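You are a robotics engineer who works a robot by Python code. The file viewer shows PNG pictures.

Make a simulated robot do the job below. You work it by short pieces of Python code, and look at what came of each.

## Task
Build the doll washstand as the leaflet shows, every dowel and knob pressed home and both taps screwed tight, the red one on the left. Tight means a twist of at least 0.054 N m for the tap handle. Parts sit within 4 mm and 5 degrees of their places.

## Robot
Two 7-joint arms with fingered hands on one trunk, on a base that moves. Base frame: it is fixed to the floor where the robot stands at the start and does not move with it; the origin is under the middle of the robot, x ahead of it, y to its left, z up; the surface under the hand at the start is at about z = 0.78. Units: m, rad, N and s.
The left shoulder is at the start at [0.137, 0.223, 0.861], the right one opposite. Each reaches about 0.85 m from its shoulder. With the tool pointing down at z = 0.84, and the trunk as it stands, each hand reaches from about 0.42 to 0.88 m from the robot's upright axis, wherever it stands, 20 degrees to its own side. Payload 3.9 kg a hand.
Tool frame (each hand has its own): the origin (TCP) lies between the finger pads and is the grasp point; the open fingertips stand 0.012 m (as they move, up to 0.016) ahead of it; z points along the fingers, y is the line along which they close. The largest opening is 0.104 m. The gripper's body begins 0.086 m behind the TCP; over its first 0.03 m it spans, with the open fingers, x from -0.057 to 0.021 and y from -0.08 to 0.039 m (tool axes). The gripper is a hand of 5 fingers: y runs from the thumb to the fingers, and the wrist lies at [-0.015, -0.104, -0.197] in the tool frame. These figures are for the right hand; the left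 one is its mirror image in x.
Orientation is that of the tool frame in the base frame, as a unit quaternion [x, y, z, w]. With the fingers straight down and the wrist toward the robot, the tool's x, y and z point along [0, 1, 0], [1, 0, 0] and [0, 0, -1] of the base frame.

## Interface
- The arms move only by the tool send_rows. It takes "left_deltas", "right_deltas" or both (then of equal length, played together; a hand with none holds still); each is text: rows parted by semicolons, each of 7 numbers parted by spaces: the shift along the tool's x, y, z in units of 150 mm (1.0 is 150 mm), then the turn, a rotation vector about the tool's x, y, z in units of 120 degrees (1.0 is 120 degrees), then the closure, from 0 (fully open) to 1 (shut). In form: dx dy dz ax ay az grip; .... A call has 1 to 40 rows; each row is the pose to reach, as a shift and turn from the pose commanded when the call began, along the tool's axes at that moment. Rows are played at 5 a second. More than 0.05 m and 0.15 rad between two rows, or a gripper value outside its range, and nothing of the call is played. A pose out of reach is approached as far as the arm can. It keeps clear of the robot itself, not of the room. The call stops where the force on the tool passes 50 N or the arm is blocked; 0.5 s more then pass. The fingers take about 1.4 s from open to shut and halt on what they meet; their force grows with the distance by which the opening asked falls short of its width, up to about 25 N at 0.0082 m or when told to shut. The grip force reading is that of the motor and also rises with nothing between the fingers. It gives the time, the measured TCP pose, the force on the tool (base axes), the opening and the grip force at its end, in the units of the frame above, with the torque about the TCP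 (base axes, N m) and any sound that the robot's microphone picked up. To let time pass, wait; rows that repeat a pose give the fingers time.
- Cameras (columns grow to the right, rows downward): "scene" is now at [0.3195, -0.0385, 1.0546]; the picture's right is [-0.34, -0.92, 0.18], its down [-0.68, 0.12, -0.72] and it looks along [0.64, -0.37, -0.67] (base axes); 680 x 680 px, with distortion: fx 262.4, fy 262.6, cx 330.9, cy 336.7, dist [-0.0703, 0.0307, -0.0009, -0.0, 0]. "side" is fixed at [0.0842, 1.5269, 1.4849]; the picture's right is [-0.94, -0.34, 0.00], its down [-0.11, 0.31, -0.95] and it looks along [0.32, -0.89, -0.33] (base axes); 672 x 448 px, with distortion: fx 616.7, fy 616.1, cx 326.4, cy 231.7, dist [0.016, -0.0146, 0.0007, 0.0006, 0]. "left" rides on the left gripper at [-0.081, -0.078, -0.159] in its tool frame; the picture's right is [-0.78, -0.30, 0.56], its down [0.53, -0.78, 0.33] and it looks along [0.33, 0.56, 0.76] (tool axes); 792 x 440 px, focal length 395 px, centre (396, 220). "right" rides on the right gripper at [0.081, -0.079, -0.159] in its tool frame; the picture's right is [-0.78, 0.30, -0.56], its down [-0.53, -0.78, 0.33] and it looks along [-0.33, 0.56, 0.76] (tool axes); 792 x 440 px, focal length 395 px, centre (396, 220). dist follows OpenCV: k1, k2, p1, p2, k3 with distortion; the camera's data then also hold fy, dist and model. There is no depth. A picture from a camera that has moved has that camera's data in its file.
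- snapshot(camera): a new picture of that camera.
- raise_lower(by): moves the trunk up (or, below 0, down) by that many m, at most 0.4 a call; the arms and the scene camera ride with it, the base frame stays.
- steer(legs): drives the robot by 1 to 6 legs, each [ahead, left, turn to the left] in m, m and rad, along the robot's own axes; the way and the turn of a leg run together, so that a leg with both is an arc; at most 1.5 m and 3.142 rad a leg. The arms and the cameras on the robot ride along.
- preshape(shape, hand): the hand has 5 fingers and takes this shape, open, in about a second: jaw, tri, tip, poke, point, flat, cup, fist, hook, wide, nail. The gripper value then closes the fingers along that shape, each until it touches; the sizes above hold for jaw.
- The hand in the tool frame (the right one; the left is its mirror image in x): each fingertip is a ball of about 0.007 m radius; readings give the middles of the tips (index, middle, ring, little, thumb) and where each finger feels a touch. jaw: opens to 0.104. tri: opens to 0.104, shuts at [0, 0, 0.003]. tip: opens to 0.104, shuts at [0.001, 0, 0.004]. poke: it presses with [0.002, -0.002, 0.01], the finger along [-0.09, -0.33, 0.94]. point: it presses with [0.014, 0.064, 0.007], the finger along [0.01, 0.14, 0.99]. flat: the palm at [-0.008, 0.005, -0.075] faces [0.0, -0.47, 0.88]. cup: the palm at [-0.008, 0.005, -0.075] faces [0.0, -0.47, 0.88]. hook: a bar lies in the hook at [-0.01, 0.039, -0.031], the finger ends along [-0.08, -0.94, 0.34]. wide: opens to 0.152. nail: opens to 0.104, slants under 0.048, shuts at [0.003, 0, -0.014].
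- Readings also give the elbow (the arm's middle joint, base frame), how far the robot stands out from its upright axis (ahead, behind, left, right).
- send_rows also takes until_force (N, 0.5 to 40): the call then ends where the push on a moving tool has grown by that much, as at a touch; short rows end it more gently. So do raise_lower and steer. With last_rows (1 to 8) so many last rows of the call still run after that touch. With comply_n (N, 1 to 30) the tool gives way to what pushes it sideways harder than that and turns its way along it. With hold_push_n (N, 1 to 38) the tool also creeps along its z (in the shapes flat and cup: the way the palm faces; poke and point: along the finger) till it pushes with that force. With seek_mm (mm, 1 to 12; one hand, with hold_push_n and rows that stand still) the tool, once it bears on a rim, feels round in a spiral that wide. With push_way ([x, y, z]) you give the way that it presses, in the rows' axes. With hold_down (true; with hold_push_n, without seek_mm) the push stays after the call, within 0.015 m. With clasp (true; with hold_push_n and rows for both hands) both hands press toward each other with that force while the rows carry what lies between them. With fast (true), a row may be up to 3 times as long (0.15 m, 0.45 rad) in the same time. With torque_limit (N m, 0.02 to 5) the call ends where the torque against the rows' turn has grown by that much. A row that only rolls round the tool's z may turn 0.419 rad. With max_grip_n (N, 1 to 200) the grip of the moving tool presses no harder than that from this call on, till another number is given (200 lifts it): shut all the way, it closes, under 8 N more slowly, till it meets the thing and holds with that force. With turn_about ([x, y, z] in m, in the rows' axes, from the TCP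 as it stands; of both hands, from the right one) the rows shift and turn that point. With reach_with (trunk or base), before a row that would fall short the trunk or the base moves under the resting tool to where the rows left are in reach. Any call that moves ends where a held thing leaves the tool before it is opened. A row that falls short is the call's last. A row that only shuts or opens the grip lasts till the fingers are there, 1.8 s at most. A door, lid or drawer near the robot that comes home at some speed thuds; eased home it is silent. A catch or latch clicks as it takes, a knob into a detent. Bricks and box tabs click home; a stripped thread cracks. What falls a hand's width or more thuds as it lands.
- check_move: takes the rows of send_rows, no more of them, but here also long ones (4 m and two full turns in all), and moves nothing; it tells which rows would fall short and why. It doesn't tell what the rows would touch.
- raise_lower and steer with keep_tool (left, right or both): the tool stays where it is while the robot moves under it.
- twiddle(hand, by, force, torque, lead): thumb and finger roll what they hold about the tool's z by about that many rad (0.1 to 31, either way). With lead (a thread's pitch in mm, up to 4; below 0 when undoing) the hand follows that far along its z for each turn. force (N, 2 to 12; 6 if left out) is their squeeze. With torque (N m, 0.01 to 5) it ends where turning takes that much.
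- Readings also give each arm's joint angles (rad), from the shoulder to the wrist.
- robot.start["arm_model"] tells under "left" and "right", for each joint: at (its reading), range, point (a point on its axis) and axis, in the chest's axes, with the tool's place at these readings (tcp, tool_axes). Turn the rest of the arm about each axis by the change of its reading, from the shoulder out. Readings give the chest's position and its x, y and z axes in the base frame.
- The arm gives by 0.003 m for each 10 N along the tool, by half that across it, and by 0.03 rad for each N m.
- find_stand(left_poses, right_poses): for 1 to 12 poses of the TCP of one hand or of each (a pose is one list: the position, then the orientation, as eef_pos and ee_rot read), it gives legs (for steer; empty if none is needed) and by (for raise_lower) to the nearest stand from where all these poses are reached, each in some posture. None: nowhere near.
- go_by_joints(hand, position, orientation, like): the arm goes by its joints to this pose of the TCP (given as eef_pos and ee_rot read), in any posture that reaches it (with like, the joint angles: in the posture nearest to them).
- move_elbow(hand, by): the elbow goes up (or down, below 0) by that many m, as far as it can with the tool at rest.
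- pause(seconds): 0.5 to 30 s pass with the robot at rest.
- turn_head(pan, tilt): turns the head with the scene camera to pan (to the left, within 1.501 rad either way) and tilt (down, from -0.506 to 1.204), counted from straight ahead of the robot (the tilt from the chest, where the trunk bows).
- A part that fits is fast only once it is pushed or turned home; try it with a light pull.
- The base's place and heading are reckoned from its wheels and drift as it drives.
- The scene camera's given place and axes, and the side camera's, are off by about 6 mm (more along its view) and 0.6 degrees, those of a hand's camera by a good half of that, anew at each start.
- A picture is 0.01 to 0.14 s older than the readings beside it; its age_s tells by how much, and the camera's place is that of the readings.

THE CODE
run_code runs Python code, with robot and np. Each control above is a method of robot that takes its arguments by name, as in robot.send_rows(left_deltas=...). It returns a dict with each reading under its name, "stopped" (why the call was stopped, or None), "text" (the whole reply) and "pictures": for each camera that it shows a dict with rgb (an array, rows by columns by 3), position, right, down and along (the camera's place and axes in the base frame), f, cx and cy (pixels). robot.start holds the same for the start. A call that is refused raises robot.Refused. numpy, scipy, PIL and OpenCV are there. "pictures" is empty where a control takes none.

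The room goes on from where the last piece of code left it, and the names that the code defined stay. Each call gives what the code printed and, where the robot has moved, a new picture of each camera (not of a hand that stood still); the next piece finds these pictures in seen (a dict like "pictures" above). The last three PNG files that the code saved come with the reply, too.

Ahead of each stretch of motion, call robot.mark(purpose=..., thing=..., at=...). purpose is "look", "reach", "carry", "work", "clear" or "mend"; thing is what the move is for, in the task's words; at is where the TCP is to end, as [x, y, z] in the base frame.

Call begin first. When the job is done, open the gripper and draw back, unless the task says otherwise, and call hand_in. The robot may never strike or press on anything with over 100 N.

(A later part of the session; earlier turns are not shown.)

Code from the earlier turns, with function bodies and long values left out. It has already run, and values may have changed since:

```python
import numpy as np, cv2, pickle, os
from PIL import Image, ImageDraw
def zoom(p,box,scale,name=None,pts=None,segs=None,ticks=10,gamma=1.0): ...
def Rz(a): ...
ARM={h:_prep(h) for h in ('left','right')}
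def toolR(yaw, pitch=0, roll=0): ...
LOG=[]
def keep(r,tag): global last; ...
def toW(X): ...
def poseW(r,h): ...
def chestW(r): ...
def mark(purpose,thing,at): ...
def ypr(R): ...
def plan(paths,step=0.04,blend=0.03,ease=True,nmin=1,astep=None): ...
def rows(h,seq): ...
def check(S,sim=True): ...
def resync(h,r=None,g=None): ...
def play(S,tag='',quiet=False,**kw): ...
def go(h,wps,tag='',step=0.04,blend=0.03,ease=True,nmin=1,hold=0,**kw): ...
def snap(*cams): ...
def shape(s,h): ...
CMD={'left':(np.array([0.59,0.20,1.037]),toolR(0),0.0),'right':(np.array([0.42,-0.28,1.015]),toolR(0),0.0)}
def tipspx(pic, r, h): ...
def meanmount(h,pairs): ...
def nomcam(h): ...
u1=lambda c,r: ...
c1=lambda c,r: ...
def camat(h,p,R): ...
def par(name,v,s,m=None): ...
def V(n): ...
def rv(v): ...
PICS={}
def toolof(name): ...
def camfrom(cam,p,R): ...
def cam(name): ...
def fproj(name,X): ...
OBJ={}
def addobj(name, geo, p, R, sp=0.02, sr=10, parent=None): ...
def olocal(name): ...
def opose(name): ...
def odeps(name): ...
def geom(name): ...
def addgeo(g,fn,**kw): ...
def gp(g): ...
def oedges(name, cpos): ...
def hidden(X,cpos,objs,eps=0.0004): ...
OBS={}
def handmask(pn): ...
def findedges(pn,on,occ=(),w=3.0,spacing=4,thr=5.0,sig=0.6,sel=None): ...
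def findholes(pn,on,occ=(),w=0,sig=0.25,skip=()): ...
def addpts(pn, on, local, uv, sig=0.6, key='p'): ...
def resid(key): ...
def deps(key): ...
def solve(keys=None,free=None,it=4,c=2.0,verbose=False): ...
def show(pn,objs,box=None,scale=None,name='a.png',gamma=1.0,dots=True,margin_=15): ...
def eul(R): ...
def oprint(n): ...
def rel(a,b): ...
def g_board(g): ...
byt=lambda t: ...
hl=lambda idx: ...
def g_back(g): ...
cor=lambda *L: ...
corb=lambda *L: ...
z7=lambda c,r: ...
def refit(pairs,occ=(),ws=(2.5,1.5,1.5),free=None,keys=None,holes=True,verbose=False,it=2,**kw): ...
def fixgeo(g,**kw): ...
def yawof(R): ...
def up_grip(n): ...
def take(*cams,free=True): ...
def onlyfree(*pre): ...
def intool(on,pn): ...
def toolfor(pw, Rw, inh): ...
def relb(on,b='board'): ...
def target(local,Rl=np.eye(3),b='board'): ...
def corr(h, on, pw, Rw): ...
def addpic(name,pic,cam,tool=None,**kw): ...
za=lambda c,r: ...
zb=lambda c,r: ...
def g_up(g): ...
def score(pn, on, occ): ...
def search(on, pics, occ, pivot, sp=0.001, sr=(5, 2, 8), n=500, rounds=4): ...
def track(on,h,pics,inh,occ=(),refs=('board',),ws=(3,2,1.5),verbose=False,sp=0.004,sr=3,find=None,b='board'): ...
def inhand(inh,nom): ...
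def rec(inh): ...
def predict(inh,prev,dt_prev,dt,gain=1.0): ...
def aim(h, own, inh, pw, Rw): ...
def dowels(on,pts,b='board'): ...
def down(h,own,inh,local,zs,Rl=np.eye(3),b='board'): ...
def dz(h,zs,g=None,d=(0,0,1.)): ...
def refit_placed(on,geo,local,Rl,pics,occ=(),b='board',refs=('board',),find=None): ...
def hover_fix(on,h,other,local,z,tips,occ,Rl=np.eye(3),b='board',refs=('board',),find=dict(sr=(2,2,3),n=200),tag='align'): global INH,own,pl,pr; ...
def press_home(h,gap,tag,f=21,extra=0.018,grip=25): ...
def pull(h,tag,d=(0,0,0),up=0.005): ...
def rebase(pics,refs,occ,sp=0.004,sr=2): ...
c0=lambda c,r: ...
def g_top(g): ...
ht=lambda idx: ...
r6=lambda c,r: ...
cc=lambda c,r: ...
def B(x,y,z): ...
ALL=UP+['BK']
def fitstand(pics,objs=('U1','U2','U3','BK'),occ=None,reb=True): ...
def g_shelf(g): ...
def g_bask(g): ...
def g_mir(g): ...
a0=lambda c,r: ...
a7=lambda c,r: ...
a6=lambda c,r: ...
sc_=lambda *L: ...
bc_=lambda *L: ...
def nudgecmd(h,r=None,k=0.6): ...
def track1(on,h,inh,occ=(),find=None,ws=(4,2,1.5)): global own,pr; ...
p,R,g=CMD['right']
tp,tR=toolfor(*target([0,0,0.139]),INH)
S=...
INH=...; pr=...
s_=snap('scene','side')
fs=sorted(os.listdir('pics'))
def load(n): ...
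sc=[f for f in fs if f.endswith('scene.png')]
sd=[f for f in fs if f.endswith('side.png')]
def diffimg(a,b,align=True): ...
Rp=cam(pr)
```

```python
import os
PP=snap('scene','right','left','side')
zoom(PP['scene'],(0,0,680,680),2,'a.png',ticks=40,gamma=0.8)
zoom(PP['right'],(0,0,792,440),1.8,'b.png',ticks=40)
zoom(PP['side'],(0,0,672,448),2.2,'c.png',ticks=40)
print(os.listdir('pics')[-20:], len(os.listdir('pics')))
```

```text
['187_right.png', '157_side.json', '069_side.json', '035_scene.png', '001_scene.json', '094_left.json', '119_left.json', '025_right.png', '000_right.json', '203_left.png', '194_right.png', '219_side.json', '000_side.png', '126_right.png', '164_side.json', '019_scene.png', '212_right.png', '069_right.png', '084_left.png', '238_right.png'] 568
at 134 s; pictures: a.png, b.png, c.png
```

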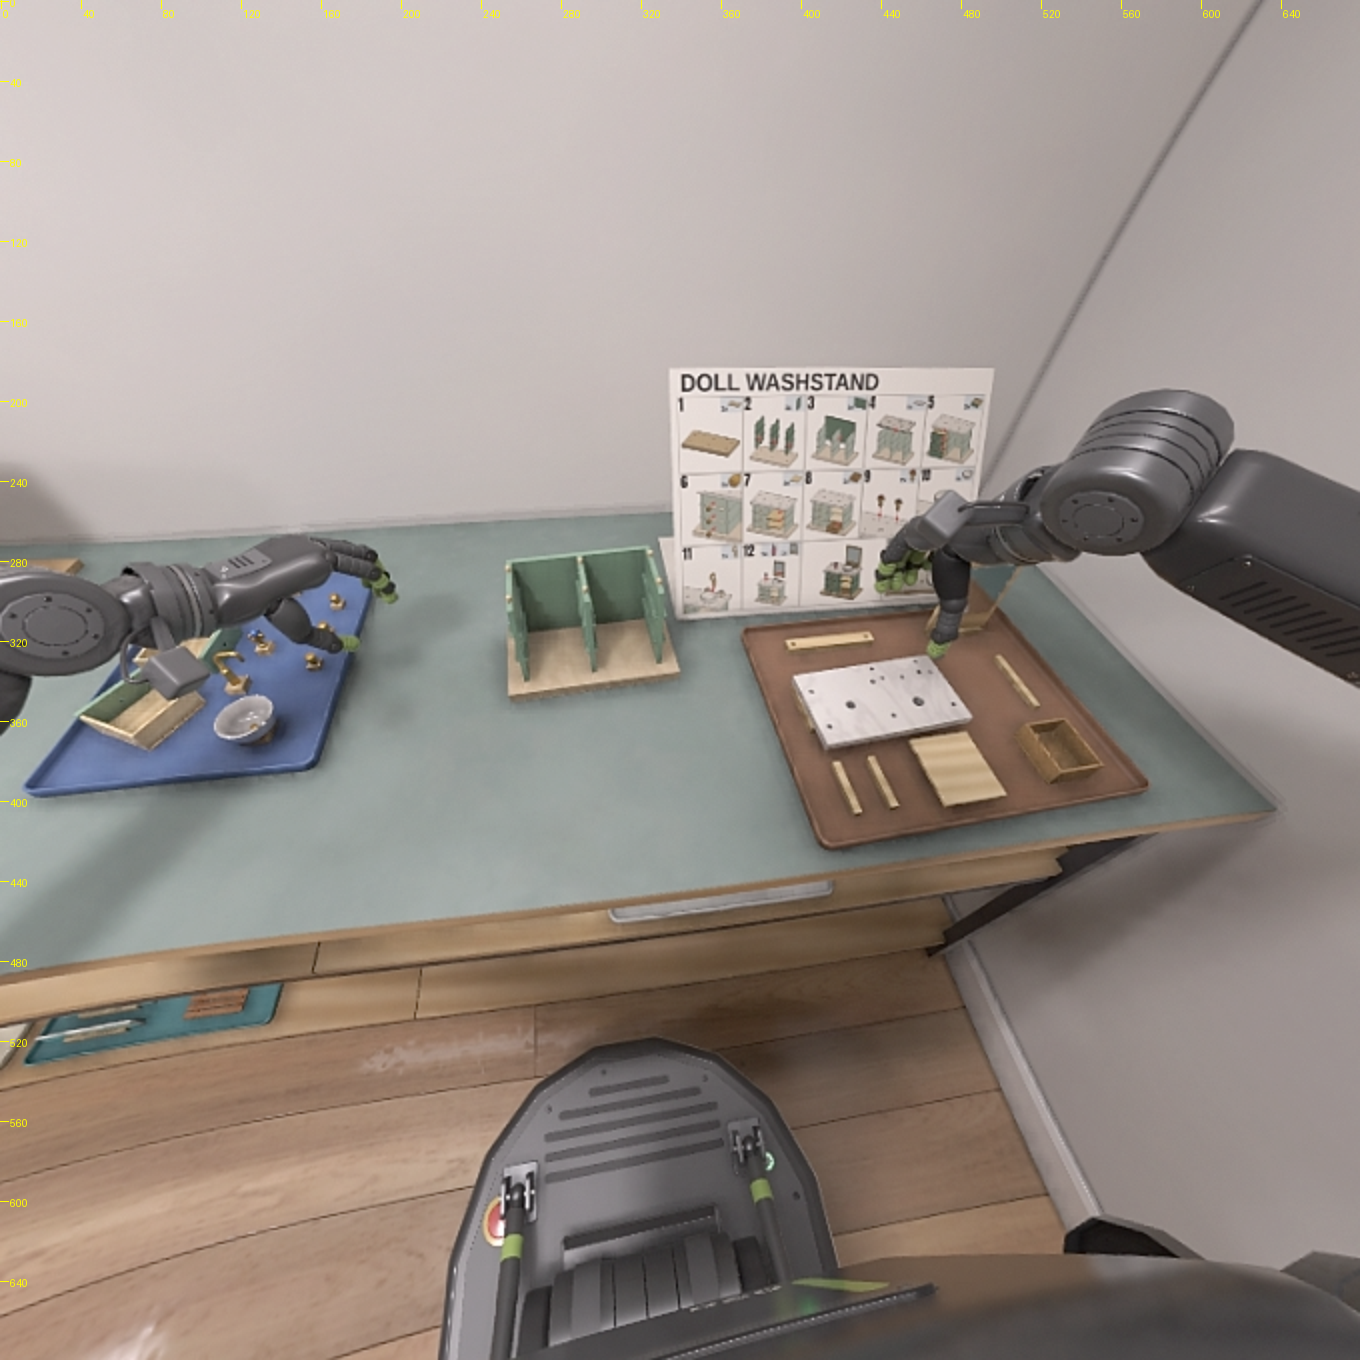

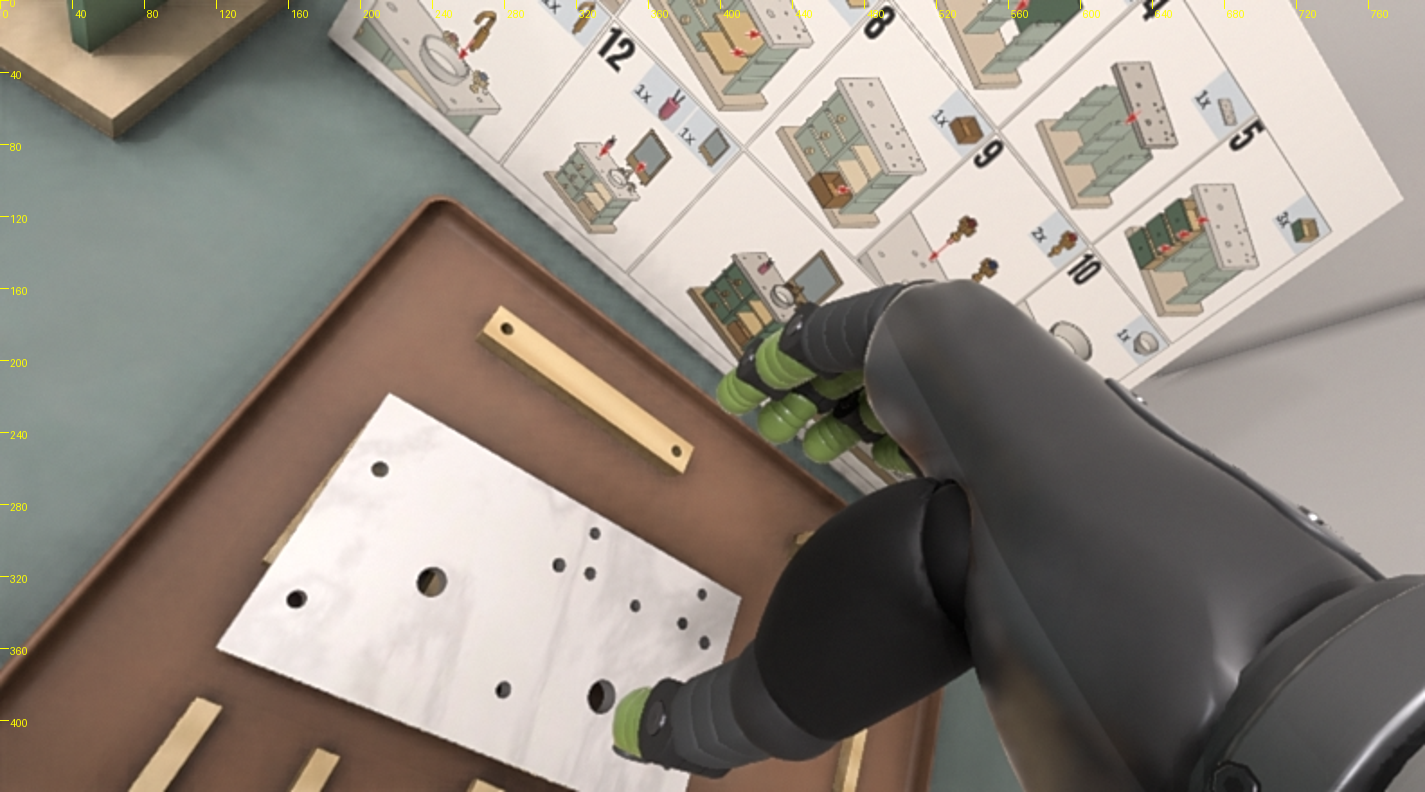

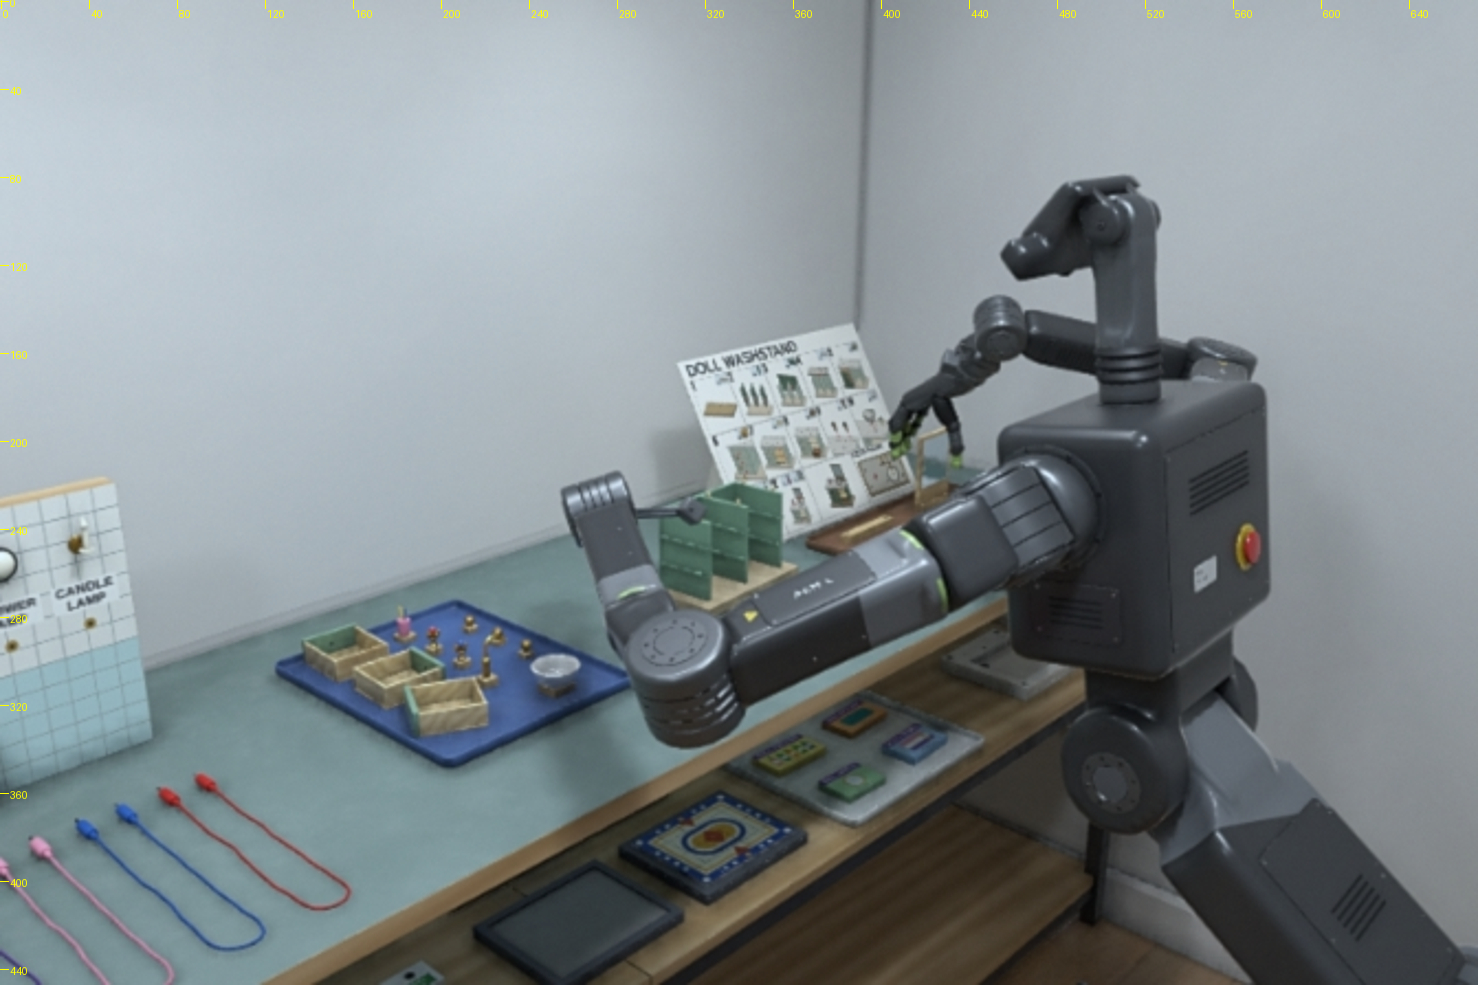

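```python
zoom(cam('C76'),(350,260,600,440),5,'a.png',ticks=20,gamma=0.8)
zoom(PP['scene'],(350,260,600,440),5,'b.png',ticks=20,gamma=0.8)
ims=[Image.fromarray(PICS[n]['rgb']) for n in ['R81','R83','R84','R85']]
W=Image.new('RGB',(792*2,880))
for i,im in enumerate(ims): W.paste(im,((i%2)*792,(i//2)*440))
W.save('c.png')
for r in LOG[-10:]:
    print(r['tag'],r['clock'],r['stopped'],[l for l in r['text'].split('\n') if 'sound' in l.lower() or 'heard' in l.lower()], poseW(r,'right')[0] if 'right_eef_pos' in r else None)
```

```text
nudge_in 117.3 None [] [0.6035 0.0385 0.9013]
nudge 118.2 None [] [0.6045 0.0474 0.9013]
to_top1 121.2 None [] [ 0.5282 -0.2006  0.9518]
shape 122.1 None [] [ 0.5283 -0.2001  0.9518]
top_hover 125.0 None [] [ 0.4923 -0.4731  0.8251]
top_down 126.9 None [] [ 0.4962 -0.4703  0.7965]
top_grip 128.2 None [] [ 0.4963 -0.4702  0.7969]
top_lift 129.3 None [] [ 0.4947 -0.4719  0.8105]
top_lift2 130.5 None [] [ 0.4962 -0.4713  0.8245]
top_carry 132.7 stopped in row 9 (right hand): the held thing left the tool; the commanded pose is now the measured one ['heard: thud'] [ 0.4997 -0.331   0.922 ]
at 134 s; pictures: a.png, b.png, c.png
```

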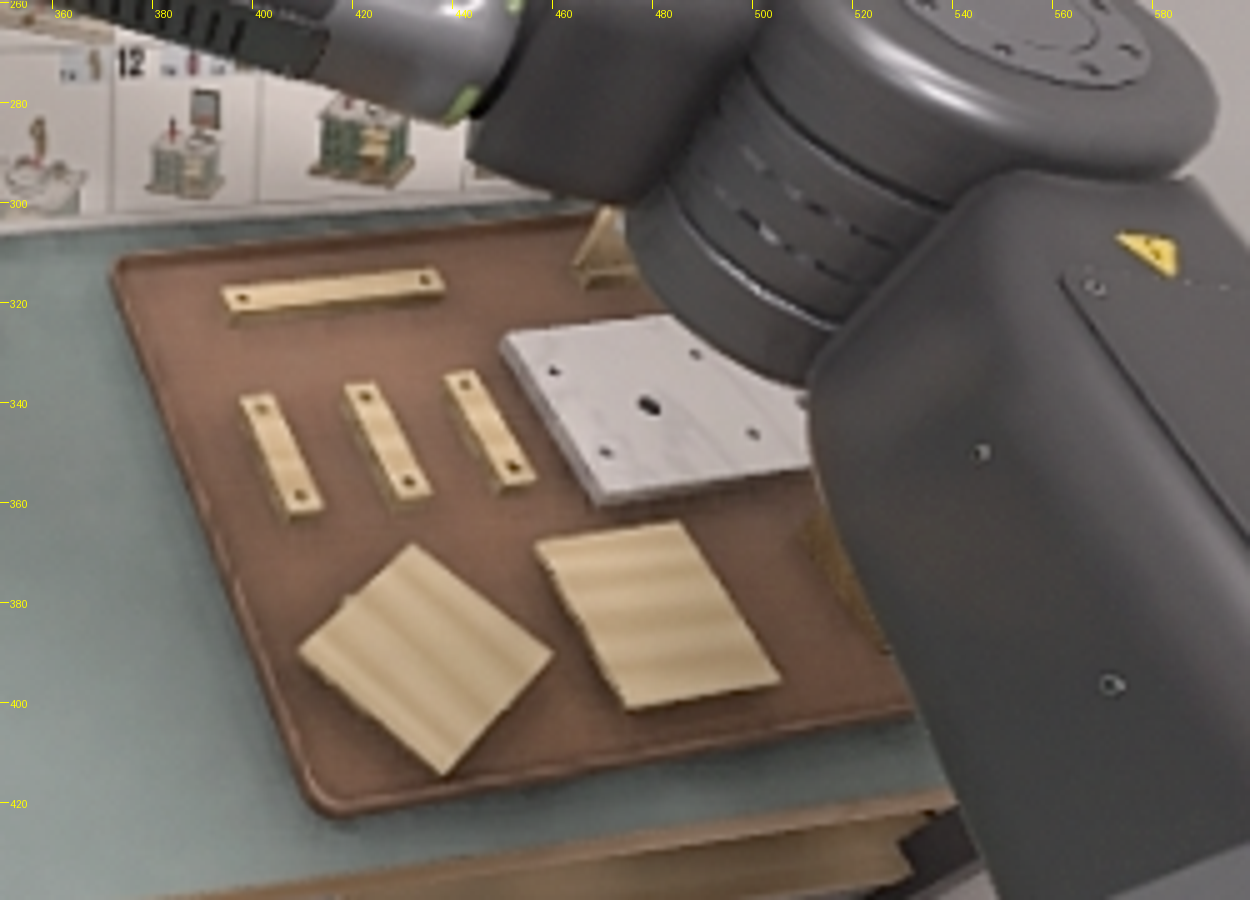

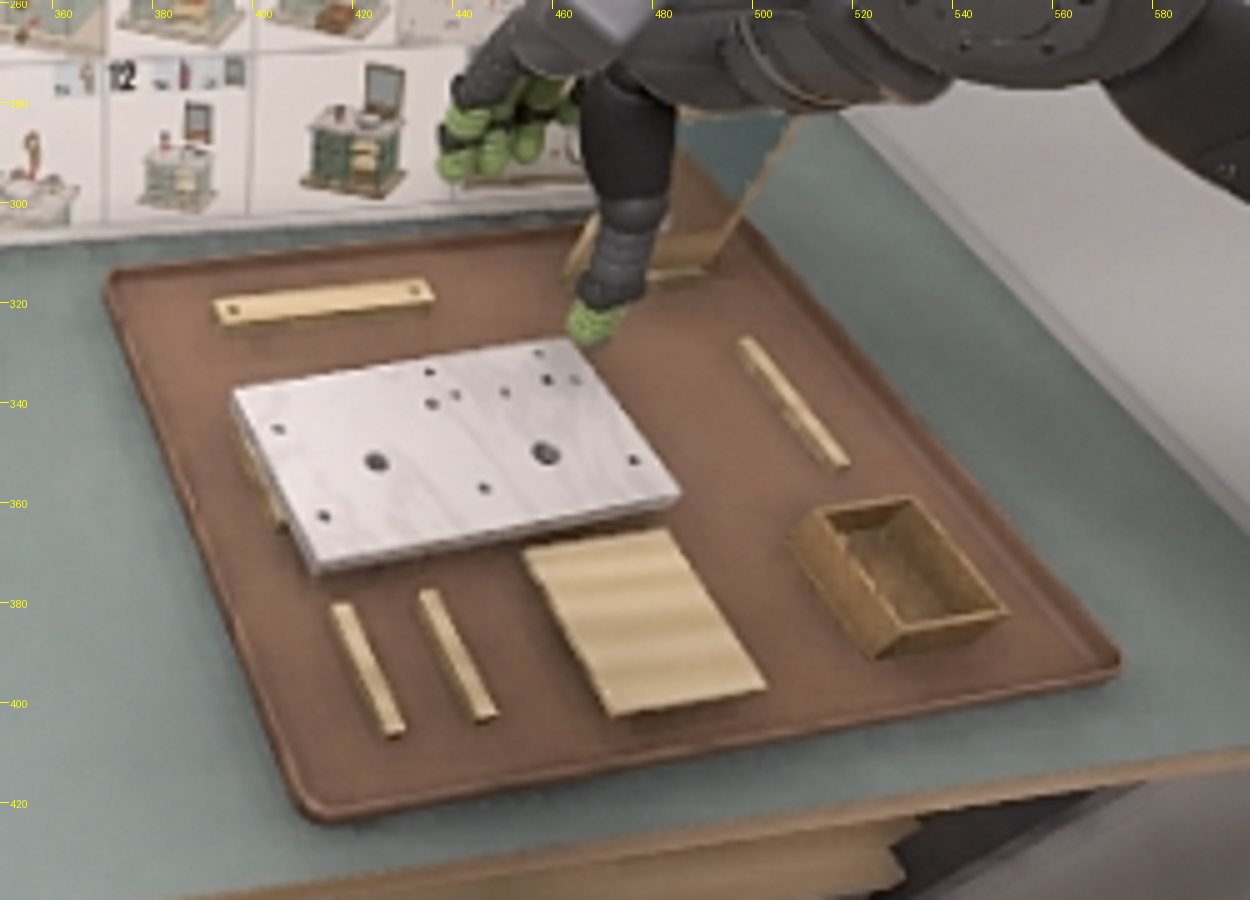

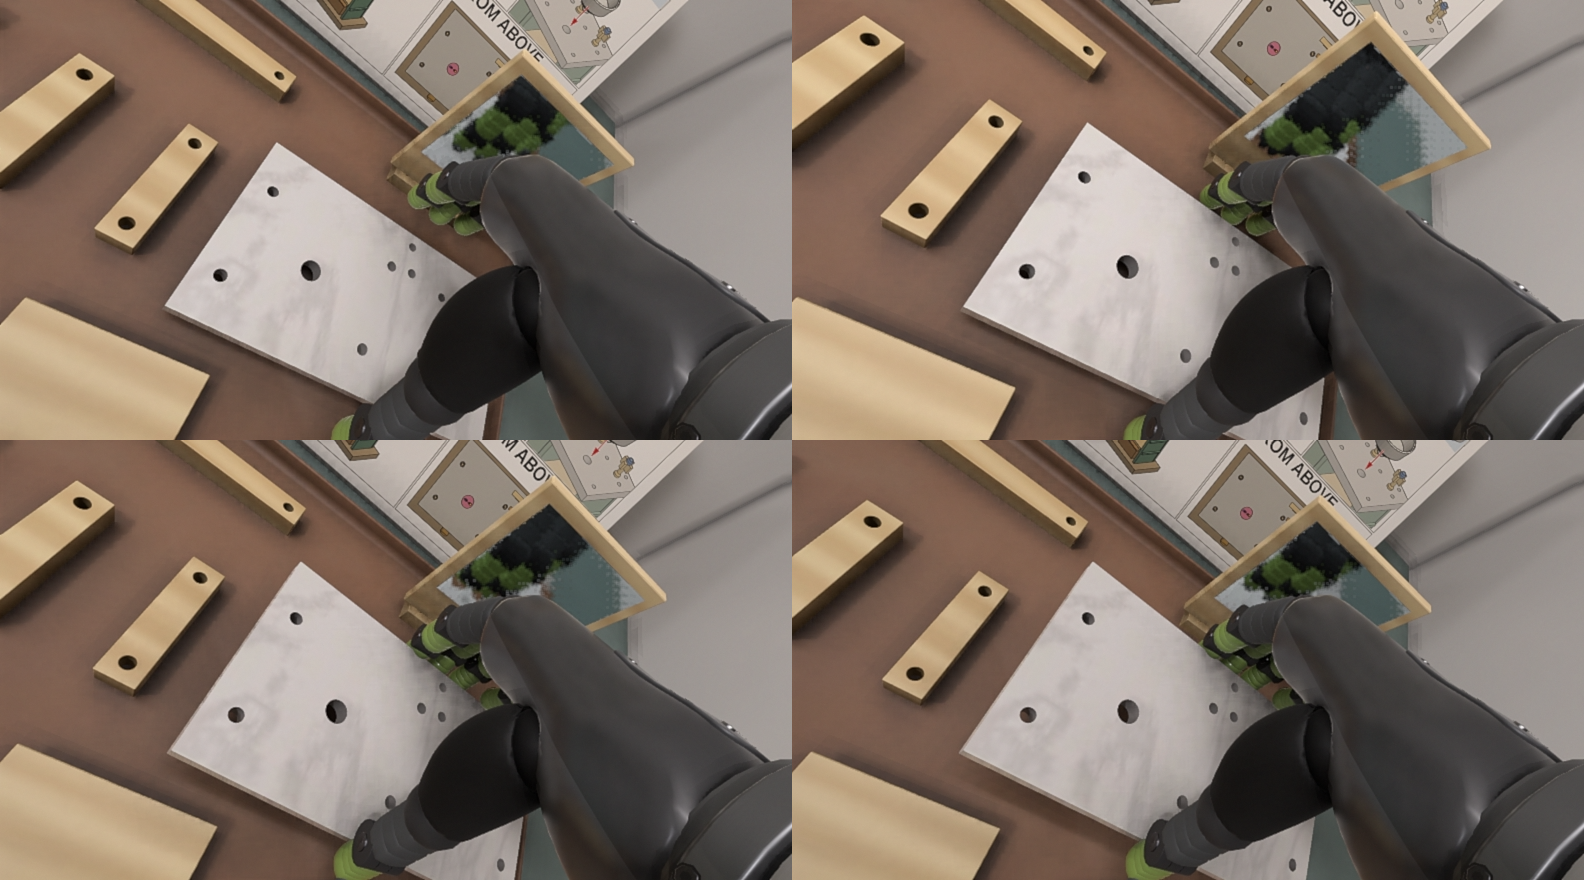

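```python
print(last['text'])
mark('mend','shelf',CMD['right'][0])
r=keep(robot.turn_head(pan=-1.35,tilt=1.1),'head')
print([l for l in r['text'].split('\n') if 'heard' in l])
Pr=snap('scene')['scene']; zoom(Pr,(0,0,680,680),2,'a.png',ticks=40,gamma=0.75)
```

```text
clock: 132.7
left_eef_pos: [0.7408, 0.1105, 0.8925]
left_ee_rot: [0.948, 0.215, 0.054, 0.23]
left_contact_force: [-0.7, -0.4, 0.3]
left_moment: [0.04, -0.03, 0.02]
left_opening: 0.0454
left_grasp_force: 0.0
left_shape: wide
left_fingertips: [[-0.0056, 0.0296, 0.004], [0.0109, 0.0308, 0.0032], [0.0273, 0.0306, -0.0002], [0.0426, 0.0323, -0.012], [-0.0003, -0.0312, 0.0035]]
left_joint angles: [1.035, 1.018, -0.778, 1.756, 1.524, -0.702, -0.288]
left_elbow: [0.484, 0.5092, 0.9566]
right_eef_pos: [0.4586, -0.3654, 0.922]
right_ee_rot: [0.812, 0.583, -0.027, 0.009]
right_contact_force: [1.0, -0.2, -0.9]
right_moment: [0.01, 0.0, -0.01]
right_opening: 0.0837
right_grasp_force: 10.8
right_shape: wide
right_fingertips: [[0.006, 0.0392, 0.0051], [-0.011, 0.0436, 0.0031], [-0.0271, 0.0472, -0.0003], [-0.0434, 0.0501, -0.0155], [-0.0004, -0.0365, 0.0055]]
right_joint angles: [1.611, 1.257, -1.237, 2.028, 1.192, -1.34, 0.707]
right_elbow: [0.0796, -0.4313, 1.0562]
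right joints allow a turn about the tool's z of: [2.618, -3.316]
trunk travel left (down, up): [-0.185, 0.206]
robot x, y, heading: [0.1137, 0.1248, -0.368]
stands out: [0.646, 0.42, 0.572, 0.601]
chest position: [0.1264, 0.1173, 1.0677]
chest axes: [[0.9206, -0.3596, -0.1522], [0.364, 0.9314, 0.0011], [0.1413, -0.0564, 0.9884]]
head pan, tilt: [-0.15, 0.7]
heard: thud
stopped in row 9 (right hand): the held thing left the tool; the commanded pose is now the measured one
[]
at 136 s; pictures: scene, side, a.png
```

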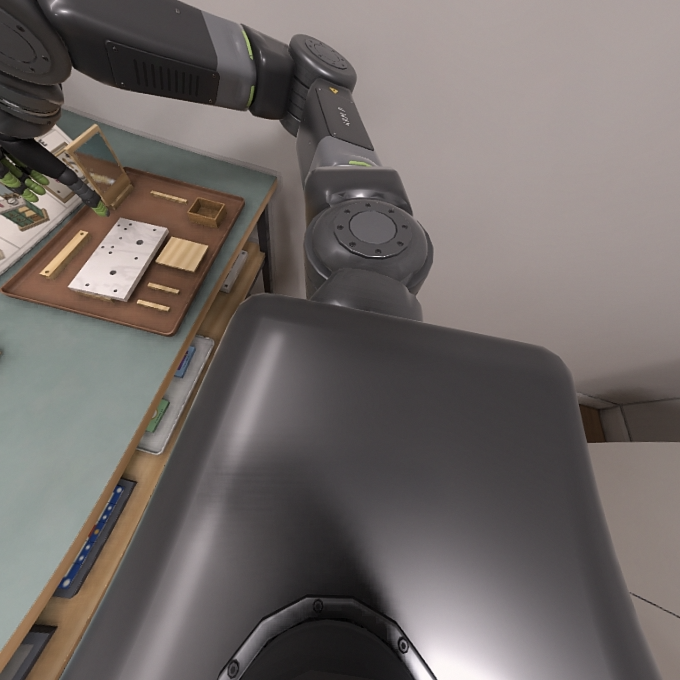

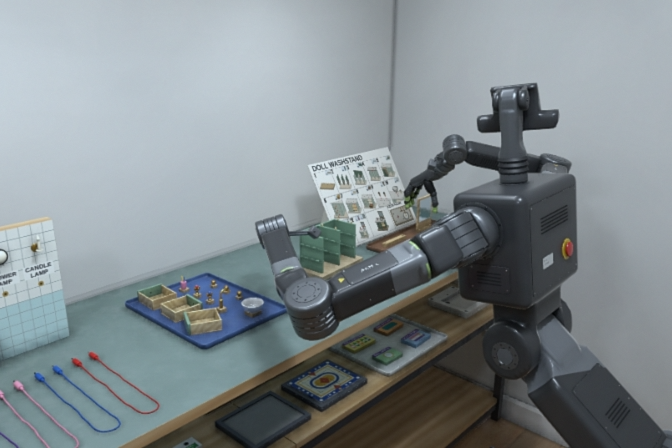

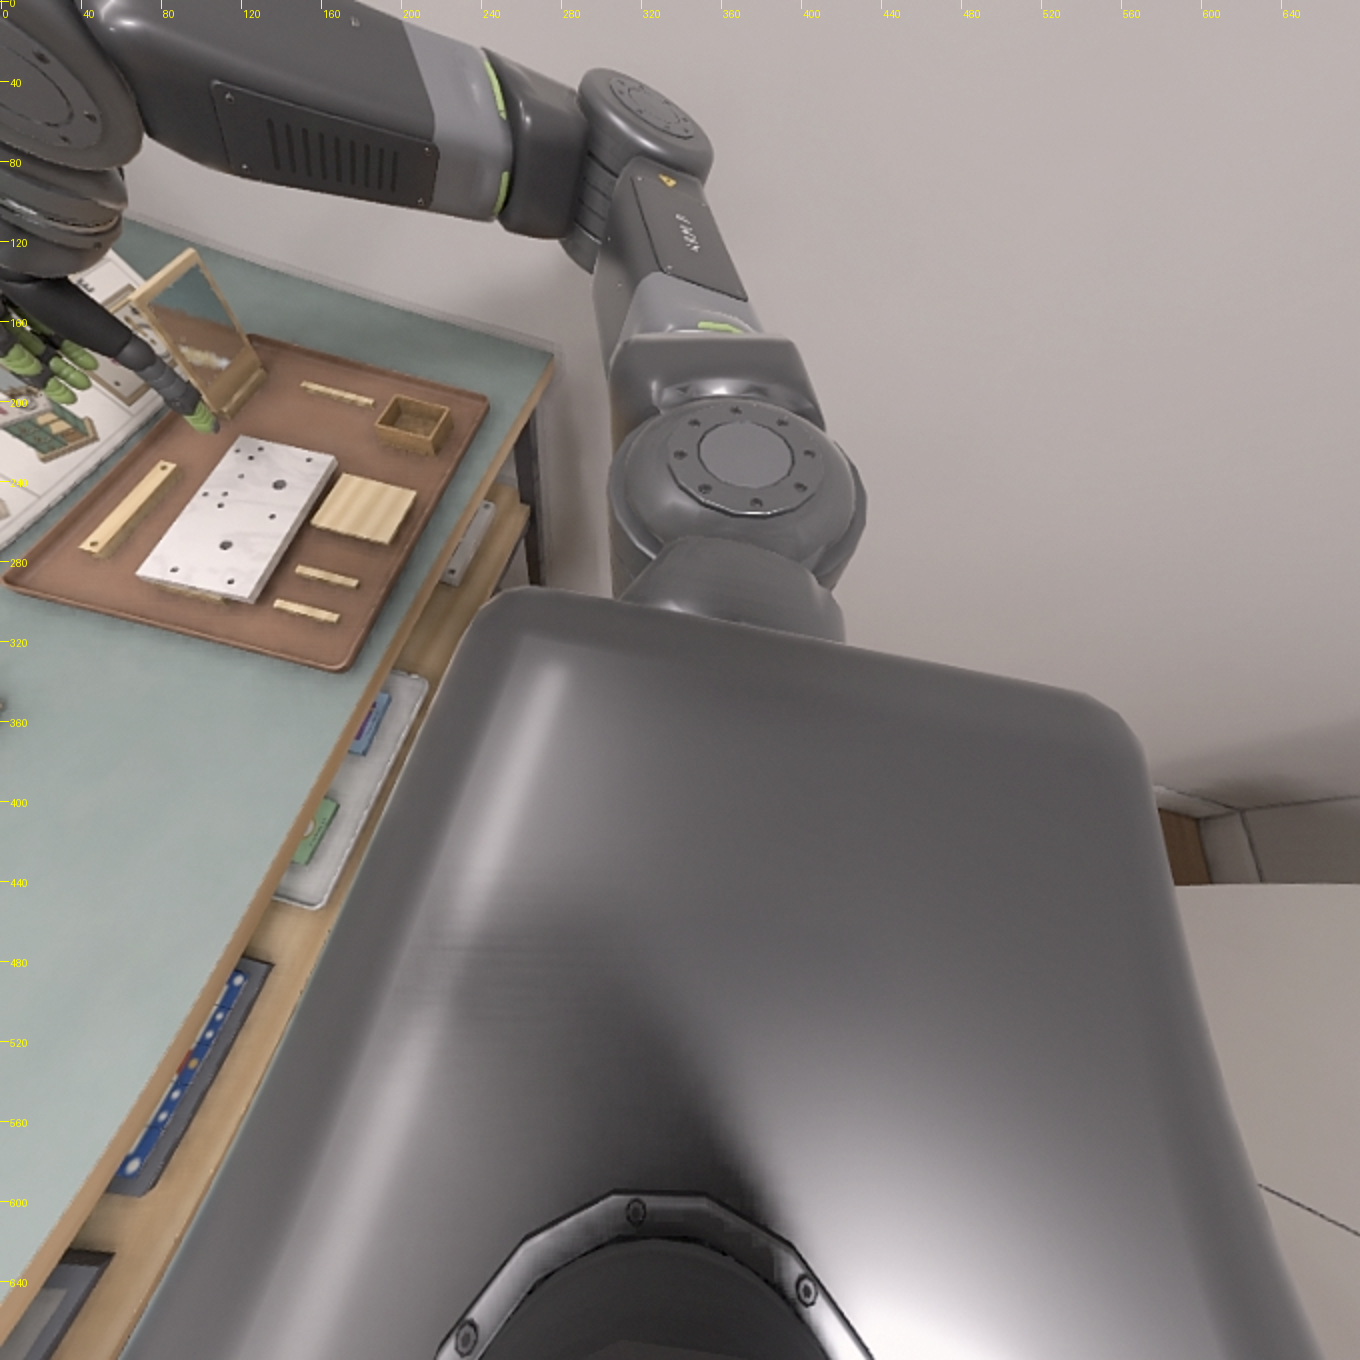

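```python
r=keep(robot.turn_head(pan=-0.15,tilt=0.7),'head')
for t in ['top_hover','top_down','top_grip','top_lift','top_lift2']:
    r=byt(t); r=r[-1] if isinstance(r,list) else r
    print('==',t,r['clock'],poseW(r,'right')[0],'cmd g',r['cmd']['right'][2])
    for l in r['text'].split('\n'):
        if l.startswith(('right_contact','right_moment','right_opening','right_grasp','right_finger','right_touch')) or 'touch' in l or 'feel' in l or 'squeeze' in l: print('  ',l)
print([ (r['tag']) for r in LOG])
for n in OBJ: 
    if OBJ[n]['geo']=='top': oprint(n)
```

```text
== top_hover 125.0 [ 0.4923 -0.4731  0.8251] cmd g 0.26
   right_contact_force: [0.1, -0.2, 0.3]
   right_moment: [0.02, 0.02, 0.0]
   right_opening: 0.1116
   right_grasp_force: 0.1
   right_fingertips: [[0.0059, 0.0628, 0.0014], [-0.0113, 0.0641, 0.0016], [-0.0274, 0.0642, -0.0019], [-0.0428, 0.061, -0.0211], [-0.0004, -0.0643, -0.0004]]
== top_down 126.9 [ 0.4962 -0.4703  0.7965] cmd g 0.26
   right_contact_force: [-0.2, -0.8, 0.0]
   right_moment: [0.03, -0.01, -0.03]
   right_opening: 0.1116
   right_grasp_force: 0.2
   right_fingertips: [[0.0059, 0.0628, 0.0014], [-0.0113, 0.0641, 0.0016], [-0.0274, 0.0642, -0.0019], [-0.0428, 0.061, -0.0211], [-0.0004, -0.0643, -0.0004]]
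== top_grip 128.2 [ 0.4963 -0.4702  0.7969] cmd g 0.45
   right_contact_force: [2.3, 0.2, 2.9]
   right_moment: [0.04, 0.21, 0.02]
   right_opening: 0.0899
   right_grasp_force: 11.8
   right_fingertips: [[0.0059, 0.0511, 0.0034], [-0.0107, 0.0515, 0.0043], [-0.0271, 0.0529, 0.0005], [-0.0418, 0.0438, -0.0127], [-0.0002, -0.0586, 0.0022]]
   right_touch: [[0.0062, 0.0477, 0.0012], [-0.0118, 0.0481, 0.0048], [-0.0265, 0.0465, 0.0003], -, [0.0007, -0.051, -0.0053]]
== top_lift 129.3 [ 0.4947 -0.4719  0.8105] cmd g 0.45
   right_contact_force: [-1.1, 0.2, -3.5]
   right_moment: [0.01, -0.03, 0.03]
   right_opening: 0.0956
   right_grasp_force: 12.3
   right_fingertips: [[0.0059, 0.0511, 0.0034], [-0.0107, 0.0515, 0.0043], [-0.0271, 0.0529, 0.0005], [-0.0428, 0.0442, -0.0137], [-0.0002, -0.0586, 0.0022]]
   right_touch: [[0.0061, 0.0474, 0.0023], [-0.0106, 0.0468, 0.0044], [-0.0264, 0.0471, 0.0006], -, [0.0007, -0.0513, -0.0032]]
== top_lift2 130.5 [ 0.4962 -0.4713  0.8245] cmd g 0.45
   right_contact_force: [0.4, -0.4, -4.4]
   right_moment: [0.01, 0.01, 0.0]
   right_opening: 0.0956
   right_grasp_force: 12.3
   right_fingertips: [[0.0059, 0.0511, 0.0034], [-0.0107, 0.0515, 0.0043], [-0.0271, 0.0529, 0.0005], [-0.0428, 0.0442, -0.0137], [-0.0002, -0.0586, 0.0022]]
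   right_touch: [[0.007, 0.0467, 0.002], [-0.012, 0.0468, 0.0034], [-0.0261, 0.0466, 0.0001], -, [0.0011, -0.0513, -0.0031]]
['drive1', 'head1', 'shape', 'board_hover', 'board_down', 'board_grip', 'board_lift', 'board_carry', 'board_down2', 'board_grip2', 'board_slide1', 'board_slide2', 'board_open', 'board_open', 'raise', 'left_park', 'head2', 'shape', 'r_branch', 'u1_down', 'u1_grip', 'u1_lift', 'u1_carry', 'u1_align', 'pause', 'u1_align2', 'pause', 'u1_align3', 'u1_align4', 'u1_align5', 'u1_in', 'u1_press', 'u1_press2', 'u1_pull', 'u1_unload', 'u1_open', 'u2_down', 'u2_grip', 'u2_carry', 'align', 'u2_in', 'u2_press', 'u2_pull', 'u2_open', 'u3_down', 'u3_grip', 'u3_carry', 'align', 'u3_in', 'u3_press', 'u3_pull', 'u3_open', 'bk_down', 'bk_grip', 'bk_carry', 'bk_lower', 'align', 'bk_in', 'bk_press', 'bk_pull', 'bk_open', 'nudge_in', 'nudge', 'to_top1', 'shape', 'top_hover', 'top_down', 'top_grip', 'top_lift', 'top_lift2', 'top_carry', 'head', 'head']
h [ 493.  -336.2  927.5] rpy [0.66 0.1  2.63] sd [0.62 4.   1.43] [0.51 1.1  0.36]
tp [ 493.  -476.8  800.5] rpy [-0.14  0.04  1.13] sd [0.2  0.28 0.4 ] [0.13 0.2  0.1 ]
tp2 [ 481.1 -335.8  804. ] rpy [-0.08  0.21  3.72] sd [0.09 0.09 0.31] [0.17 0.22 0.06]
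at 137 s; pictures: scene, side
```

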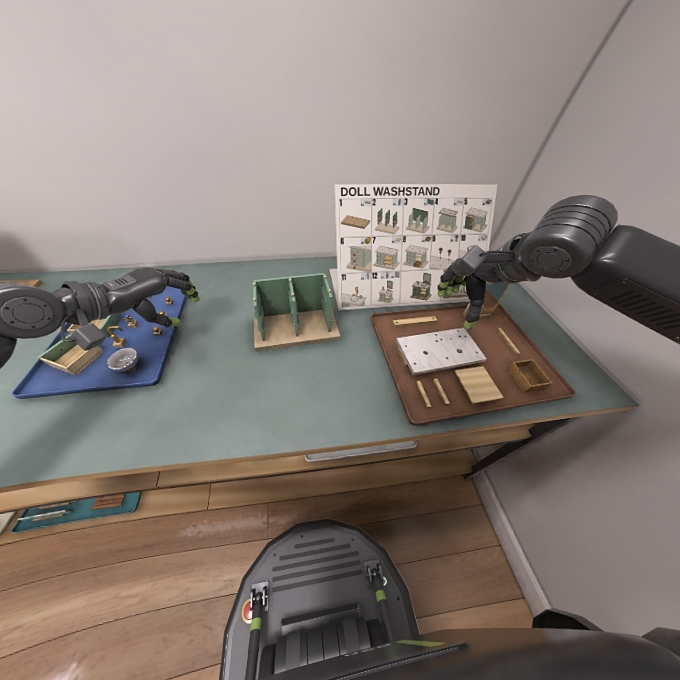

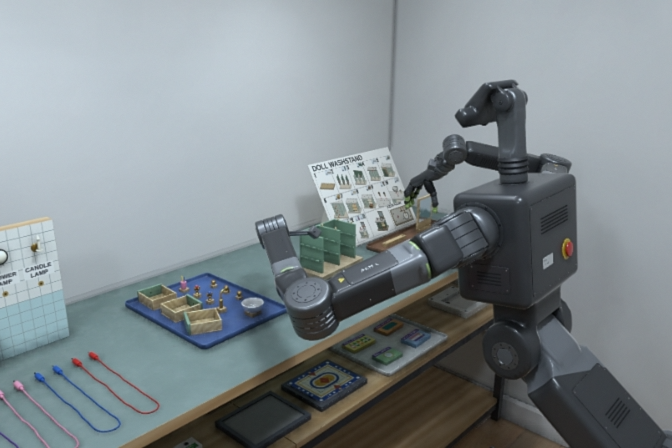

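```python
print(ARM['right']['rng'].T)
for r in LOG[-10:]:
    if 'right_joint angles' in r:
        p,R=poseW(r,'right'); print(r['tag'],r['clock'],r['right_joint angles'],np.round(p,4),np.round(R[:,2],3),np.round(toW(r['right_elbow']),3),np.round(chestW(r)[0],4))
for pn in ['R81','R83','R84','R85']:
    print(pn,toolof(pn)[0], [k for k in OBS if k[0]==pn])
r=[x for x in LOG if x['tag']=='top_carry'][-1]; print(r['cmd']['right'])
print(robot.start['text'])
```

```text
[[-1.1519 -0.4014 -2.5656  0.0349 -2.8623 -2.0071 -3.002 ]
 [ 2.9671  2.5656  2.5656  2.5133  2.8623  2.0071  3.002 ]]
to_top1 121.2 [1.815, 0.906, -1.379, 1.974, 1.171, -1.459, 1.025] [ 0.5282 -0.2006  0.9518] [-0.006 -0.006 -1.   ] [ 0.271 -0.469  1.081] [ 0.0156 -0.0013  1.0659]
shape 122.1 [1.813, 0.904, -1.379, 1.974, 1.171, -1.459, 1.026] [ 0.5283 -0.2001  0.9518] [-0.006 -0.006 -1.   ] [ 0.271 -0.469  1.081] [ 0.0156 -0.0013  1.0659]
top_hover 125.0 [1.463, 1.511, -1.405, 1.784, 1.328, -0.866, 0.34] [ 0.4923 -0.4731  0.8251] [-0.008 -0.004 -1.   ] [ 0.092 -0.549  1.054] [ 0.0153 -0.0009  1.0655]
top_down 126.9 [1.41, 1.485, -1.431, 1.761, 1.283, -0.794, 0.372] [ 0.4962 -0.4703  0.7965] [-0.008 -0.004 -1.   ] [ 0.101 -0.548  1.048] [ 0.0154 -0.0009  1.0655]
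top_grip 128.2 [1.412, 1.482, -1.431, 1.761, 1.283, -0.798, 0.374] [ 0.4963 -0.4702  0.7969] [-0.009 -0.006 -1.   ] [ 0.101 -0.549  1.046] [ 0.0156 -0.0007  1.0655]
top_lift 129.3 [1.429, 1.494, -1.405, 1.773, 1.306, -0.836, 0.36] [ 0.4947 -0.4719  0.8105] [-0.008 -0.002 -1.   ] [ 0.096 -0.55   1.051] [ 0.016  -0.003   1.0655]
top_lift2 130.5 [1.445, 1.497, -1.386, 1.777, 1.321, -0.869, 0.347] [ 0.4962 -0.4713  0.8245] [-0.003 -0.005 -1.   ] [ 0.098 -0.548  1.052] [ 0.016  -0.003   1.0655]
top_carry 132.7 [1.611, 1.257, -1.237, 2.028, 1.192, -1.34, 0.707] [ 0.4997 -0.331   0.922 ] [-0.014 -0.055 -0.998] [ 0.171 -0.53   1.056] [ 0.0146 -0.0024  1.0677]
head 135.6 [1.611, 1.257, -1.237, 2.028, 1.192, -1.342, 0.709] [ 0.4992 -0.3303  0.9214] [-0.016 -0.054 -0.998] [ 0.171 -0.53   1.056] [ 0.0143 -0.0018  1.0677]
head 137.4 [1.611, 1.257, -1.237, 2.028, 1.192, -1.342, 0.709] [ 0.4992 -0.3302  0.9214] [-0.016 -0.054 -0.998] [ 0.171 -0.53   1.056] [ 0.0143 -0.0018  1.0677]
R81 [ 0.4916 -0.4736  0.8259] [('R81', 'tp', 'e'), ('R81', 'tp', 'h')]
R83 [ 0.4961 -0.4714  0.7971] [('R83', 'tp', 'e'), ('R83', 'tp', 'h')]
R84 [ 0.495  -0.471   0.8118] []
R85 [ 0.496  -0.4711  0.8236] []
(array([ 0.4997, -0.331 ,  0.922 ]), array([[-0.0476,  0.9988, -0.0143],
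       [ 0.9974,  0.0467, -0.0551],
       [-0.0543, -0.0169, -0.9984]]), 0.45)
clock: 0.0
left_eef_pos: [0.5903, 0.2018, 1.0373]
left_ee_rot: [0.707, 0.707, -0.001, -0.001]
left_contact_force: [-0.5, 0.4, -0.2]
left_moment: [0.02, 0.04, -0.01]
left_opening: 0.104
left_grasp_force: 0.1
left_shape: jaw
left_fingertips: [[-0.0058, 0.0578, 0.0024], [0.0108, 0.0588, 0.0034], [0.0282, 0.0602, -0.0001], [0.0433, 0.0569, -0.0182], [-0.0007, -0.0586, 0.0017]]
left_joint angles: [2.532, 0.572, -1.004, 1.393, 1.335, -2.014, 0.73]
left_elbow: [0.3844, 0.3869, 1.006]
right_eef_pos: [0.4207, -0.2802, 1.0144]
right_ee_rot: [0.708, 0.707, -0.001, 0.0]
right_contact_force: [0.8, -0.3, 0.3]
right_moment: [-0.02, -0.02, -0.01]
right_opening: 0.1037
right_grasp_force: 0.1
right_shape: jaw
right_fingertips: [[0.0058, 0.0579, 0.003], [-0.011, 0.059, 0.0038], [-0.0286, 0.0594, 0.0001], [-0.0426, 0.0569, -0.0194], [0.0001, -0.0589, 0.0023]]
right_joint angles: [0.667, 2.241, 0.696, 1.899, 2.175, -1.503, 0.682]
right_elbow: [0.1135, -0.473, 1.0735]
trunk travel left (down, up): [-0.025, 0.366]
robot x, y, heading: [0.0006, 0.0013, 0.001]
stands out: [0.666, 0.462, 0.466, 0.553]
chest position: [0.1026, -0.0019, 0.8793]
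chest axes: [[0.8898, 0.0002, -0.4563], [0.0, 1.0, 0.0005], [0.4563, -0.0004, 0.8898]]
head pan, tilt: [-0.394, 0.307]
at 137 s; pictures: none, as the robot has not moved
```

```python
for r in LOG:
    if r['tag'] in ['board_down','board_grip','board_lift','board_carry','board_down2','board_grip2','board_slide1','board_slide2']:
        h='left' if 'left_touch' in r or r['tag']=='board_down' else 'right'
        print('==',r['tag'],r['clock'],r['stopped'],poseW(r,'left')[0],'cmd g',r['cmd']['left'][2])
        for l in r['text'].split('\n'):
            if l.startswith(('left_contact','left_moment','left_opening','left_grasp','left_finger','left_touch')) or 'squeeze' in l: print('  ',l)
pn=take('scene'); prr=take('right')
zoom(cam(prr),(100,200,440,440),4,'a.png',ticks=20)
print(gp('top'))
```

```text
== board_down 8.8 None [0.7786 0.0055 0.7904] cmd g 0.17
   left_contact_force: [-0.4, -1.0, -0.3]
   left_moment: [0.01, -0.01, -0.01]
   left_opening: 0.127
   left_grasp_force: 0.0
   left_fingertips: [[-0.0068, 0.0687, -0.0035], [0.0101, 0.071, -0.0043], [0.0277, 0.071, -0.0068], [0.0431, 0.067, -0.0268], [0.0, -0.0653, -0.0024]]
== board_grip 10.2 None [0.7786 0.0052 0.7925] cmd g 0.45000000000000007
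   left_contact_force: [0.7, 0.0, 3.3]
   left_moment: [-0.01, 0.05, -0.15]
   left_opening: 0.1055
   left_grasp_force: 18.1
   left_fingertips: [[-0.0061, 0.0614, 0.0008], [0.0111, 0.0615, 0.0025], [0.0268, 0.0612, -0.0013], [0.0427, 0.0538, -0.0171], [0.0013, -0.0633, 0.0005]]
   left_touch: [[-0.0061, 0.0556, -0.0031], [0.0113, 0.056, 0.003], [0.0281, 0.0559, -0.0016], -, [0.0006, -0.0556, -0.0026]]
== board_lift 11.3 None [0.7739 0.0035 0.8071] cmd g 0.45000000000000007
   left_contact_force: [-1.8, 1.4, 7.9]
   left_moment: [0.1, 0.32, -0.02]
   left_opening: 0.0938
   left_grasp_force: 17.8
   left_fingertips: [[-0.0051, 0.0456, 0.006], [0.0116, 0.052, 0.004], [0.0269, 0.058, 0.0], [0.0427, 0.0538, -0.0171], [0.0, -0.0425, 0.0055]]
   left_touch: [[-0.0053, 0.0463, 0.0112], -, -, -, [-0.003, -0.048, 0.0115]]
== board_carry 12.5 stopped in row 4 (left hand): the held thing left the tool; the commanded pose is now the measured one [0.7408 0.0028 0.8129] cmd g 0.45000000000000007
   left_contact_force: [-0.4, 0.1, -0.2]
   left_moment: [-0.01, 0.02, -0.01]
   left_opening: 0.0843
   left_grasp_force: 0.1
   left_fingertips: [[-0.0058, 0.0472, 0.004], [0.0109, 0.0489, 0.0041], [0.0267, 0.0487, 0.0001], [0.0432, 0.0491, -0.0152], [-0.0005, -0.049, 0.0033]]
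== board_down2 14.6 None [0.7812 0.005  0.7902] cmd g 0.18
   left_contact_force: [0.4, -1.1, 0.3]
   left_moment: [0.01, 0.0, 0.0]
   left_opening: 0.1251
   left_grasp_force: 0.1
   left_fingertips: [[-0.006, 0.069, -0.0036], [0.0112, 0.0704, -0.0028], [0.0289, 0.0704, -0.0059], [0.043, 0.0636, -0.0242], [-0.0002, -0.0693, -0.0032]]
== board_grip2 15.7 None [0.7789 0.0033 0.7892] cmd g 0.32
   left_contact_force: [-5.6, 2.4, 1.8]
   left_moment: [0.02, 0.07, -0.02]
   left_opening: 0.1145
   left_grasp_force: 8.3
   left_fingertips: [[-0.0063, 0.0621, 0.0], [0.0119, 0.0627, 0.0011], [0.0282, 0.0612, -0.0009], [0.0432, 0.0566, -0.0198], [-0.0002, -0.0618, 0.0001]]
   left_touch: [[-0.0056, 0.0561, -0.0046], [0.0111, 0.0557, 0.0005], [0.0284, 0.0557, -0.0019], -, [0.0004, -0.0565, -0.0051]]
== board_slide1 17.0 None [0.7622 0.005  0.7906] cmd g 0.32
   left_contact_force: [4.8, -2.3, 0.0]
   left_moment: [-0.02, 0.09, 0.08]
   left_opening: 0.1138
   left_grasp_force: 7.7
   left_fingertips: [[-0.0062, 0.064, -0.0013], [0.0112, 0.0639, 0.0011], [0.0278, 0.0629, -0.0007], [0.0432, 0.0566, -0.0198], [-0.0011, -0.0601, 0.0011]]
   left_touch: [[-0.0059, 0.0593, -0.005], [0.0116, 0.0582, 0.0007], [0.0266, 0.0584, -0.003], -, [-0.001, -0.0531, -0.0035]]
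== board_slide2 19.8 None [ 0.6087 -0.0083  0.7915] cmd g 0.32
   left_contact_force: [4.6, -1.6, 2.0]
   left_moment: [-0.06, -0.11, 0.05]
   left_opening: 0.1129
   left_grasp_force: 7.8
   left_fingertips: [[-0.0048, 0.0637, -0.001], [0.0112, 0.0639, 0.0011], [0.0278, 0.063, -0.0016], [0.0432, 0.0566, -0.0198], [0.0001, -0.06, 0.0012]]
   left_touch: [[-0.0063, 0.0592, -0.004], [0.0106, 0.0576, 0.001], [0.026, 0.0578, -0.0034], -, [0.0003, -0.053, -0.0048]]
{'df': 46.22, 'db': 52.29, 'w': 180.35, 't': 9.61, 'cx': -1.98, 'cy': 41.98, 'bx': -13.19, 'by': -39.03, 'tx': 27.96, 'ty': 24.96, 'sx': 24.81, 'mx': 44.04, 'my': 30.1}
at 137 s; pictures: a.png
```

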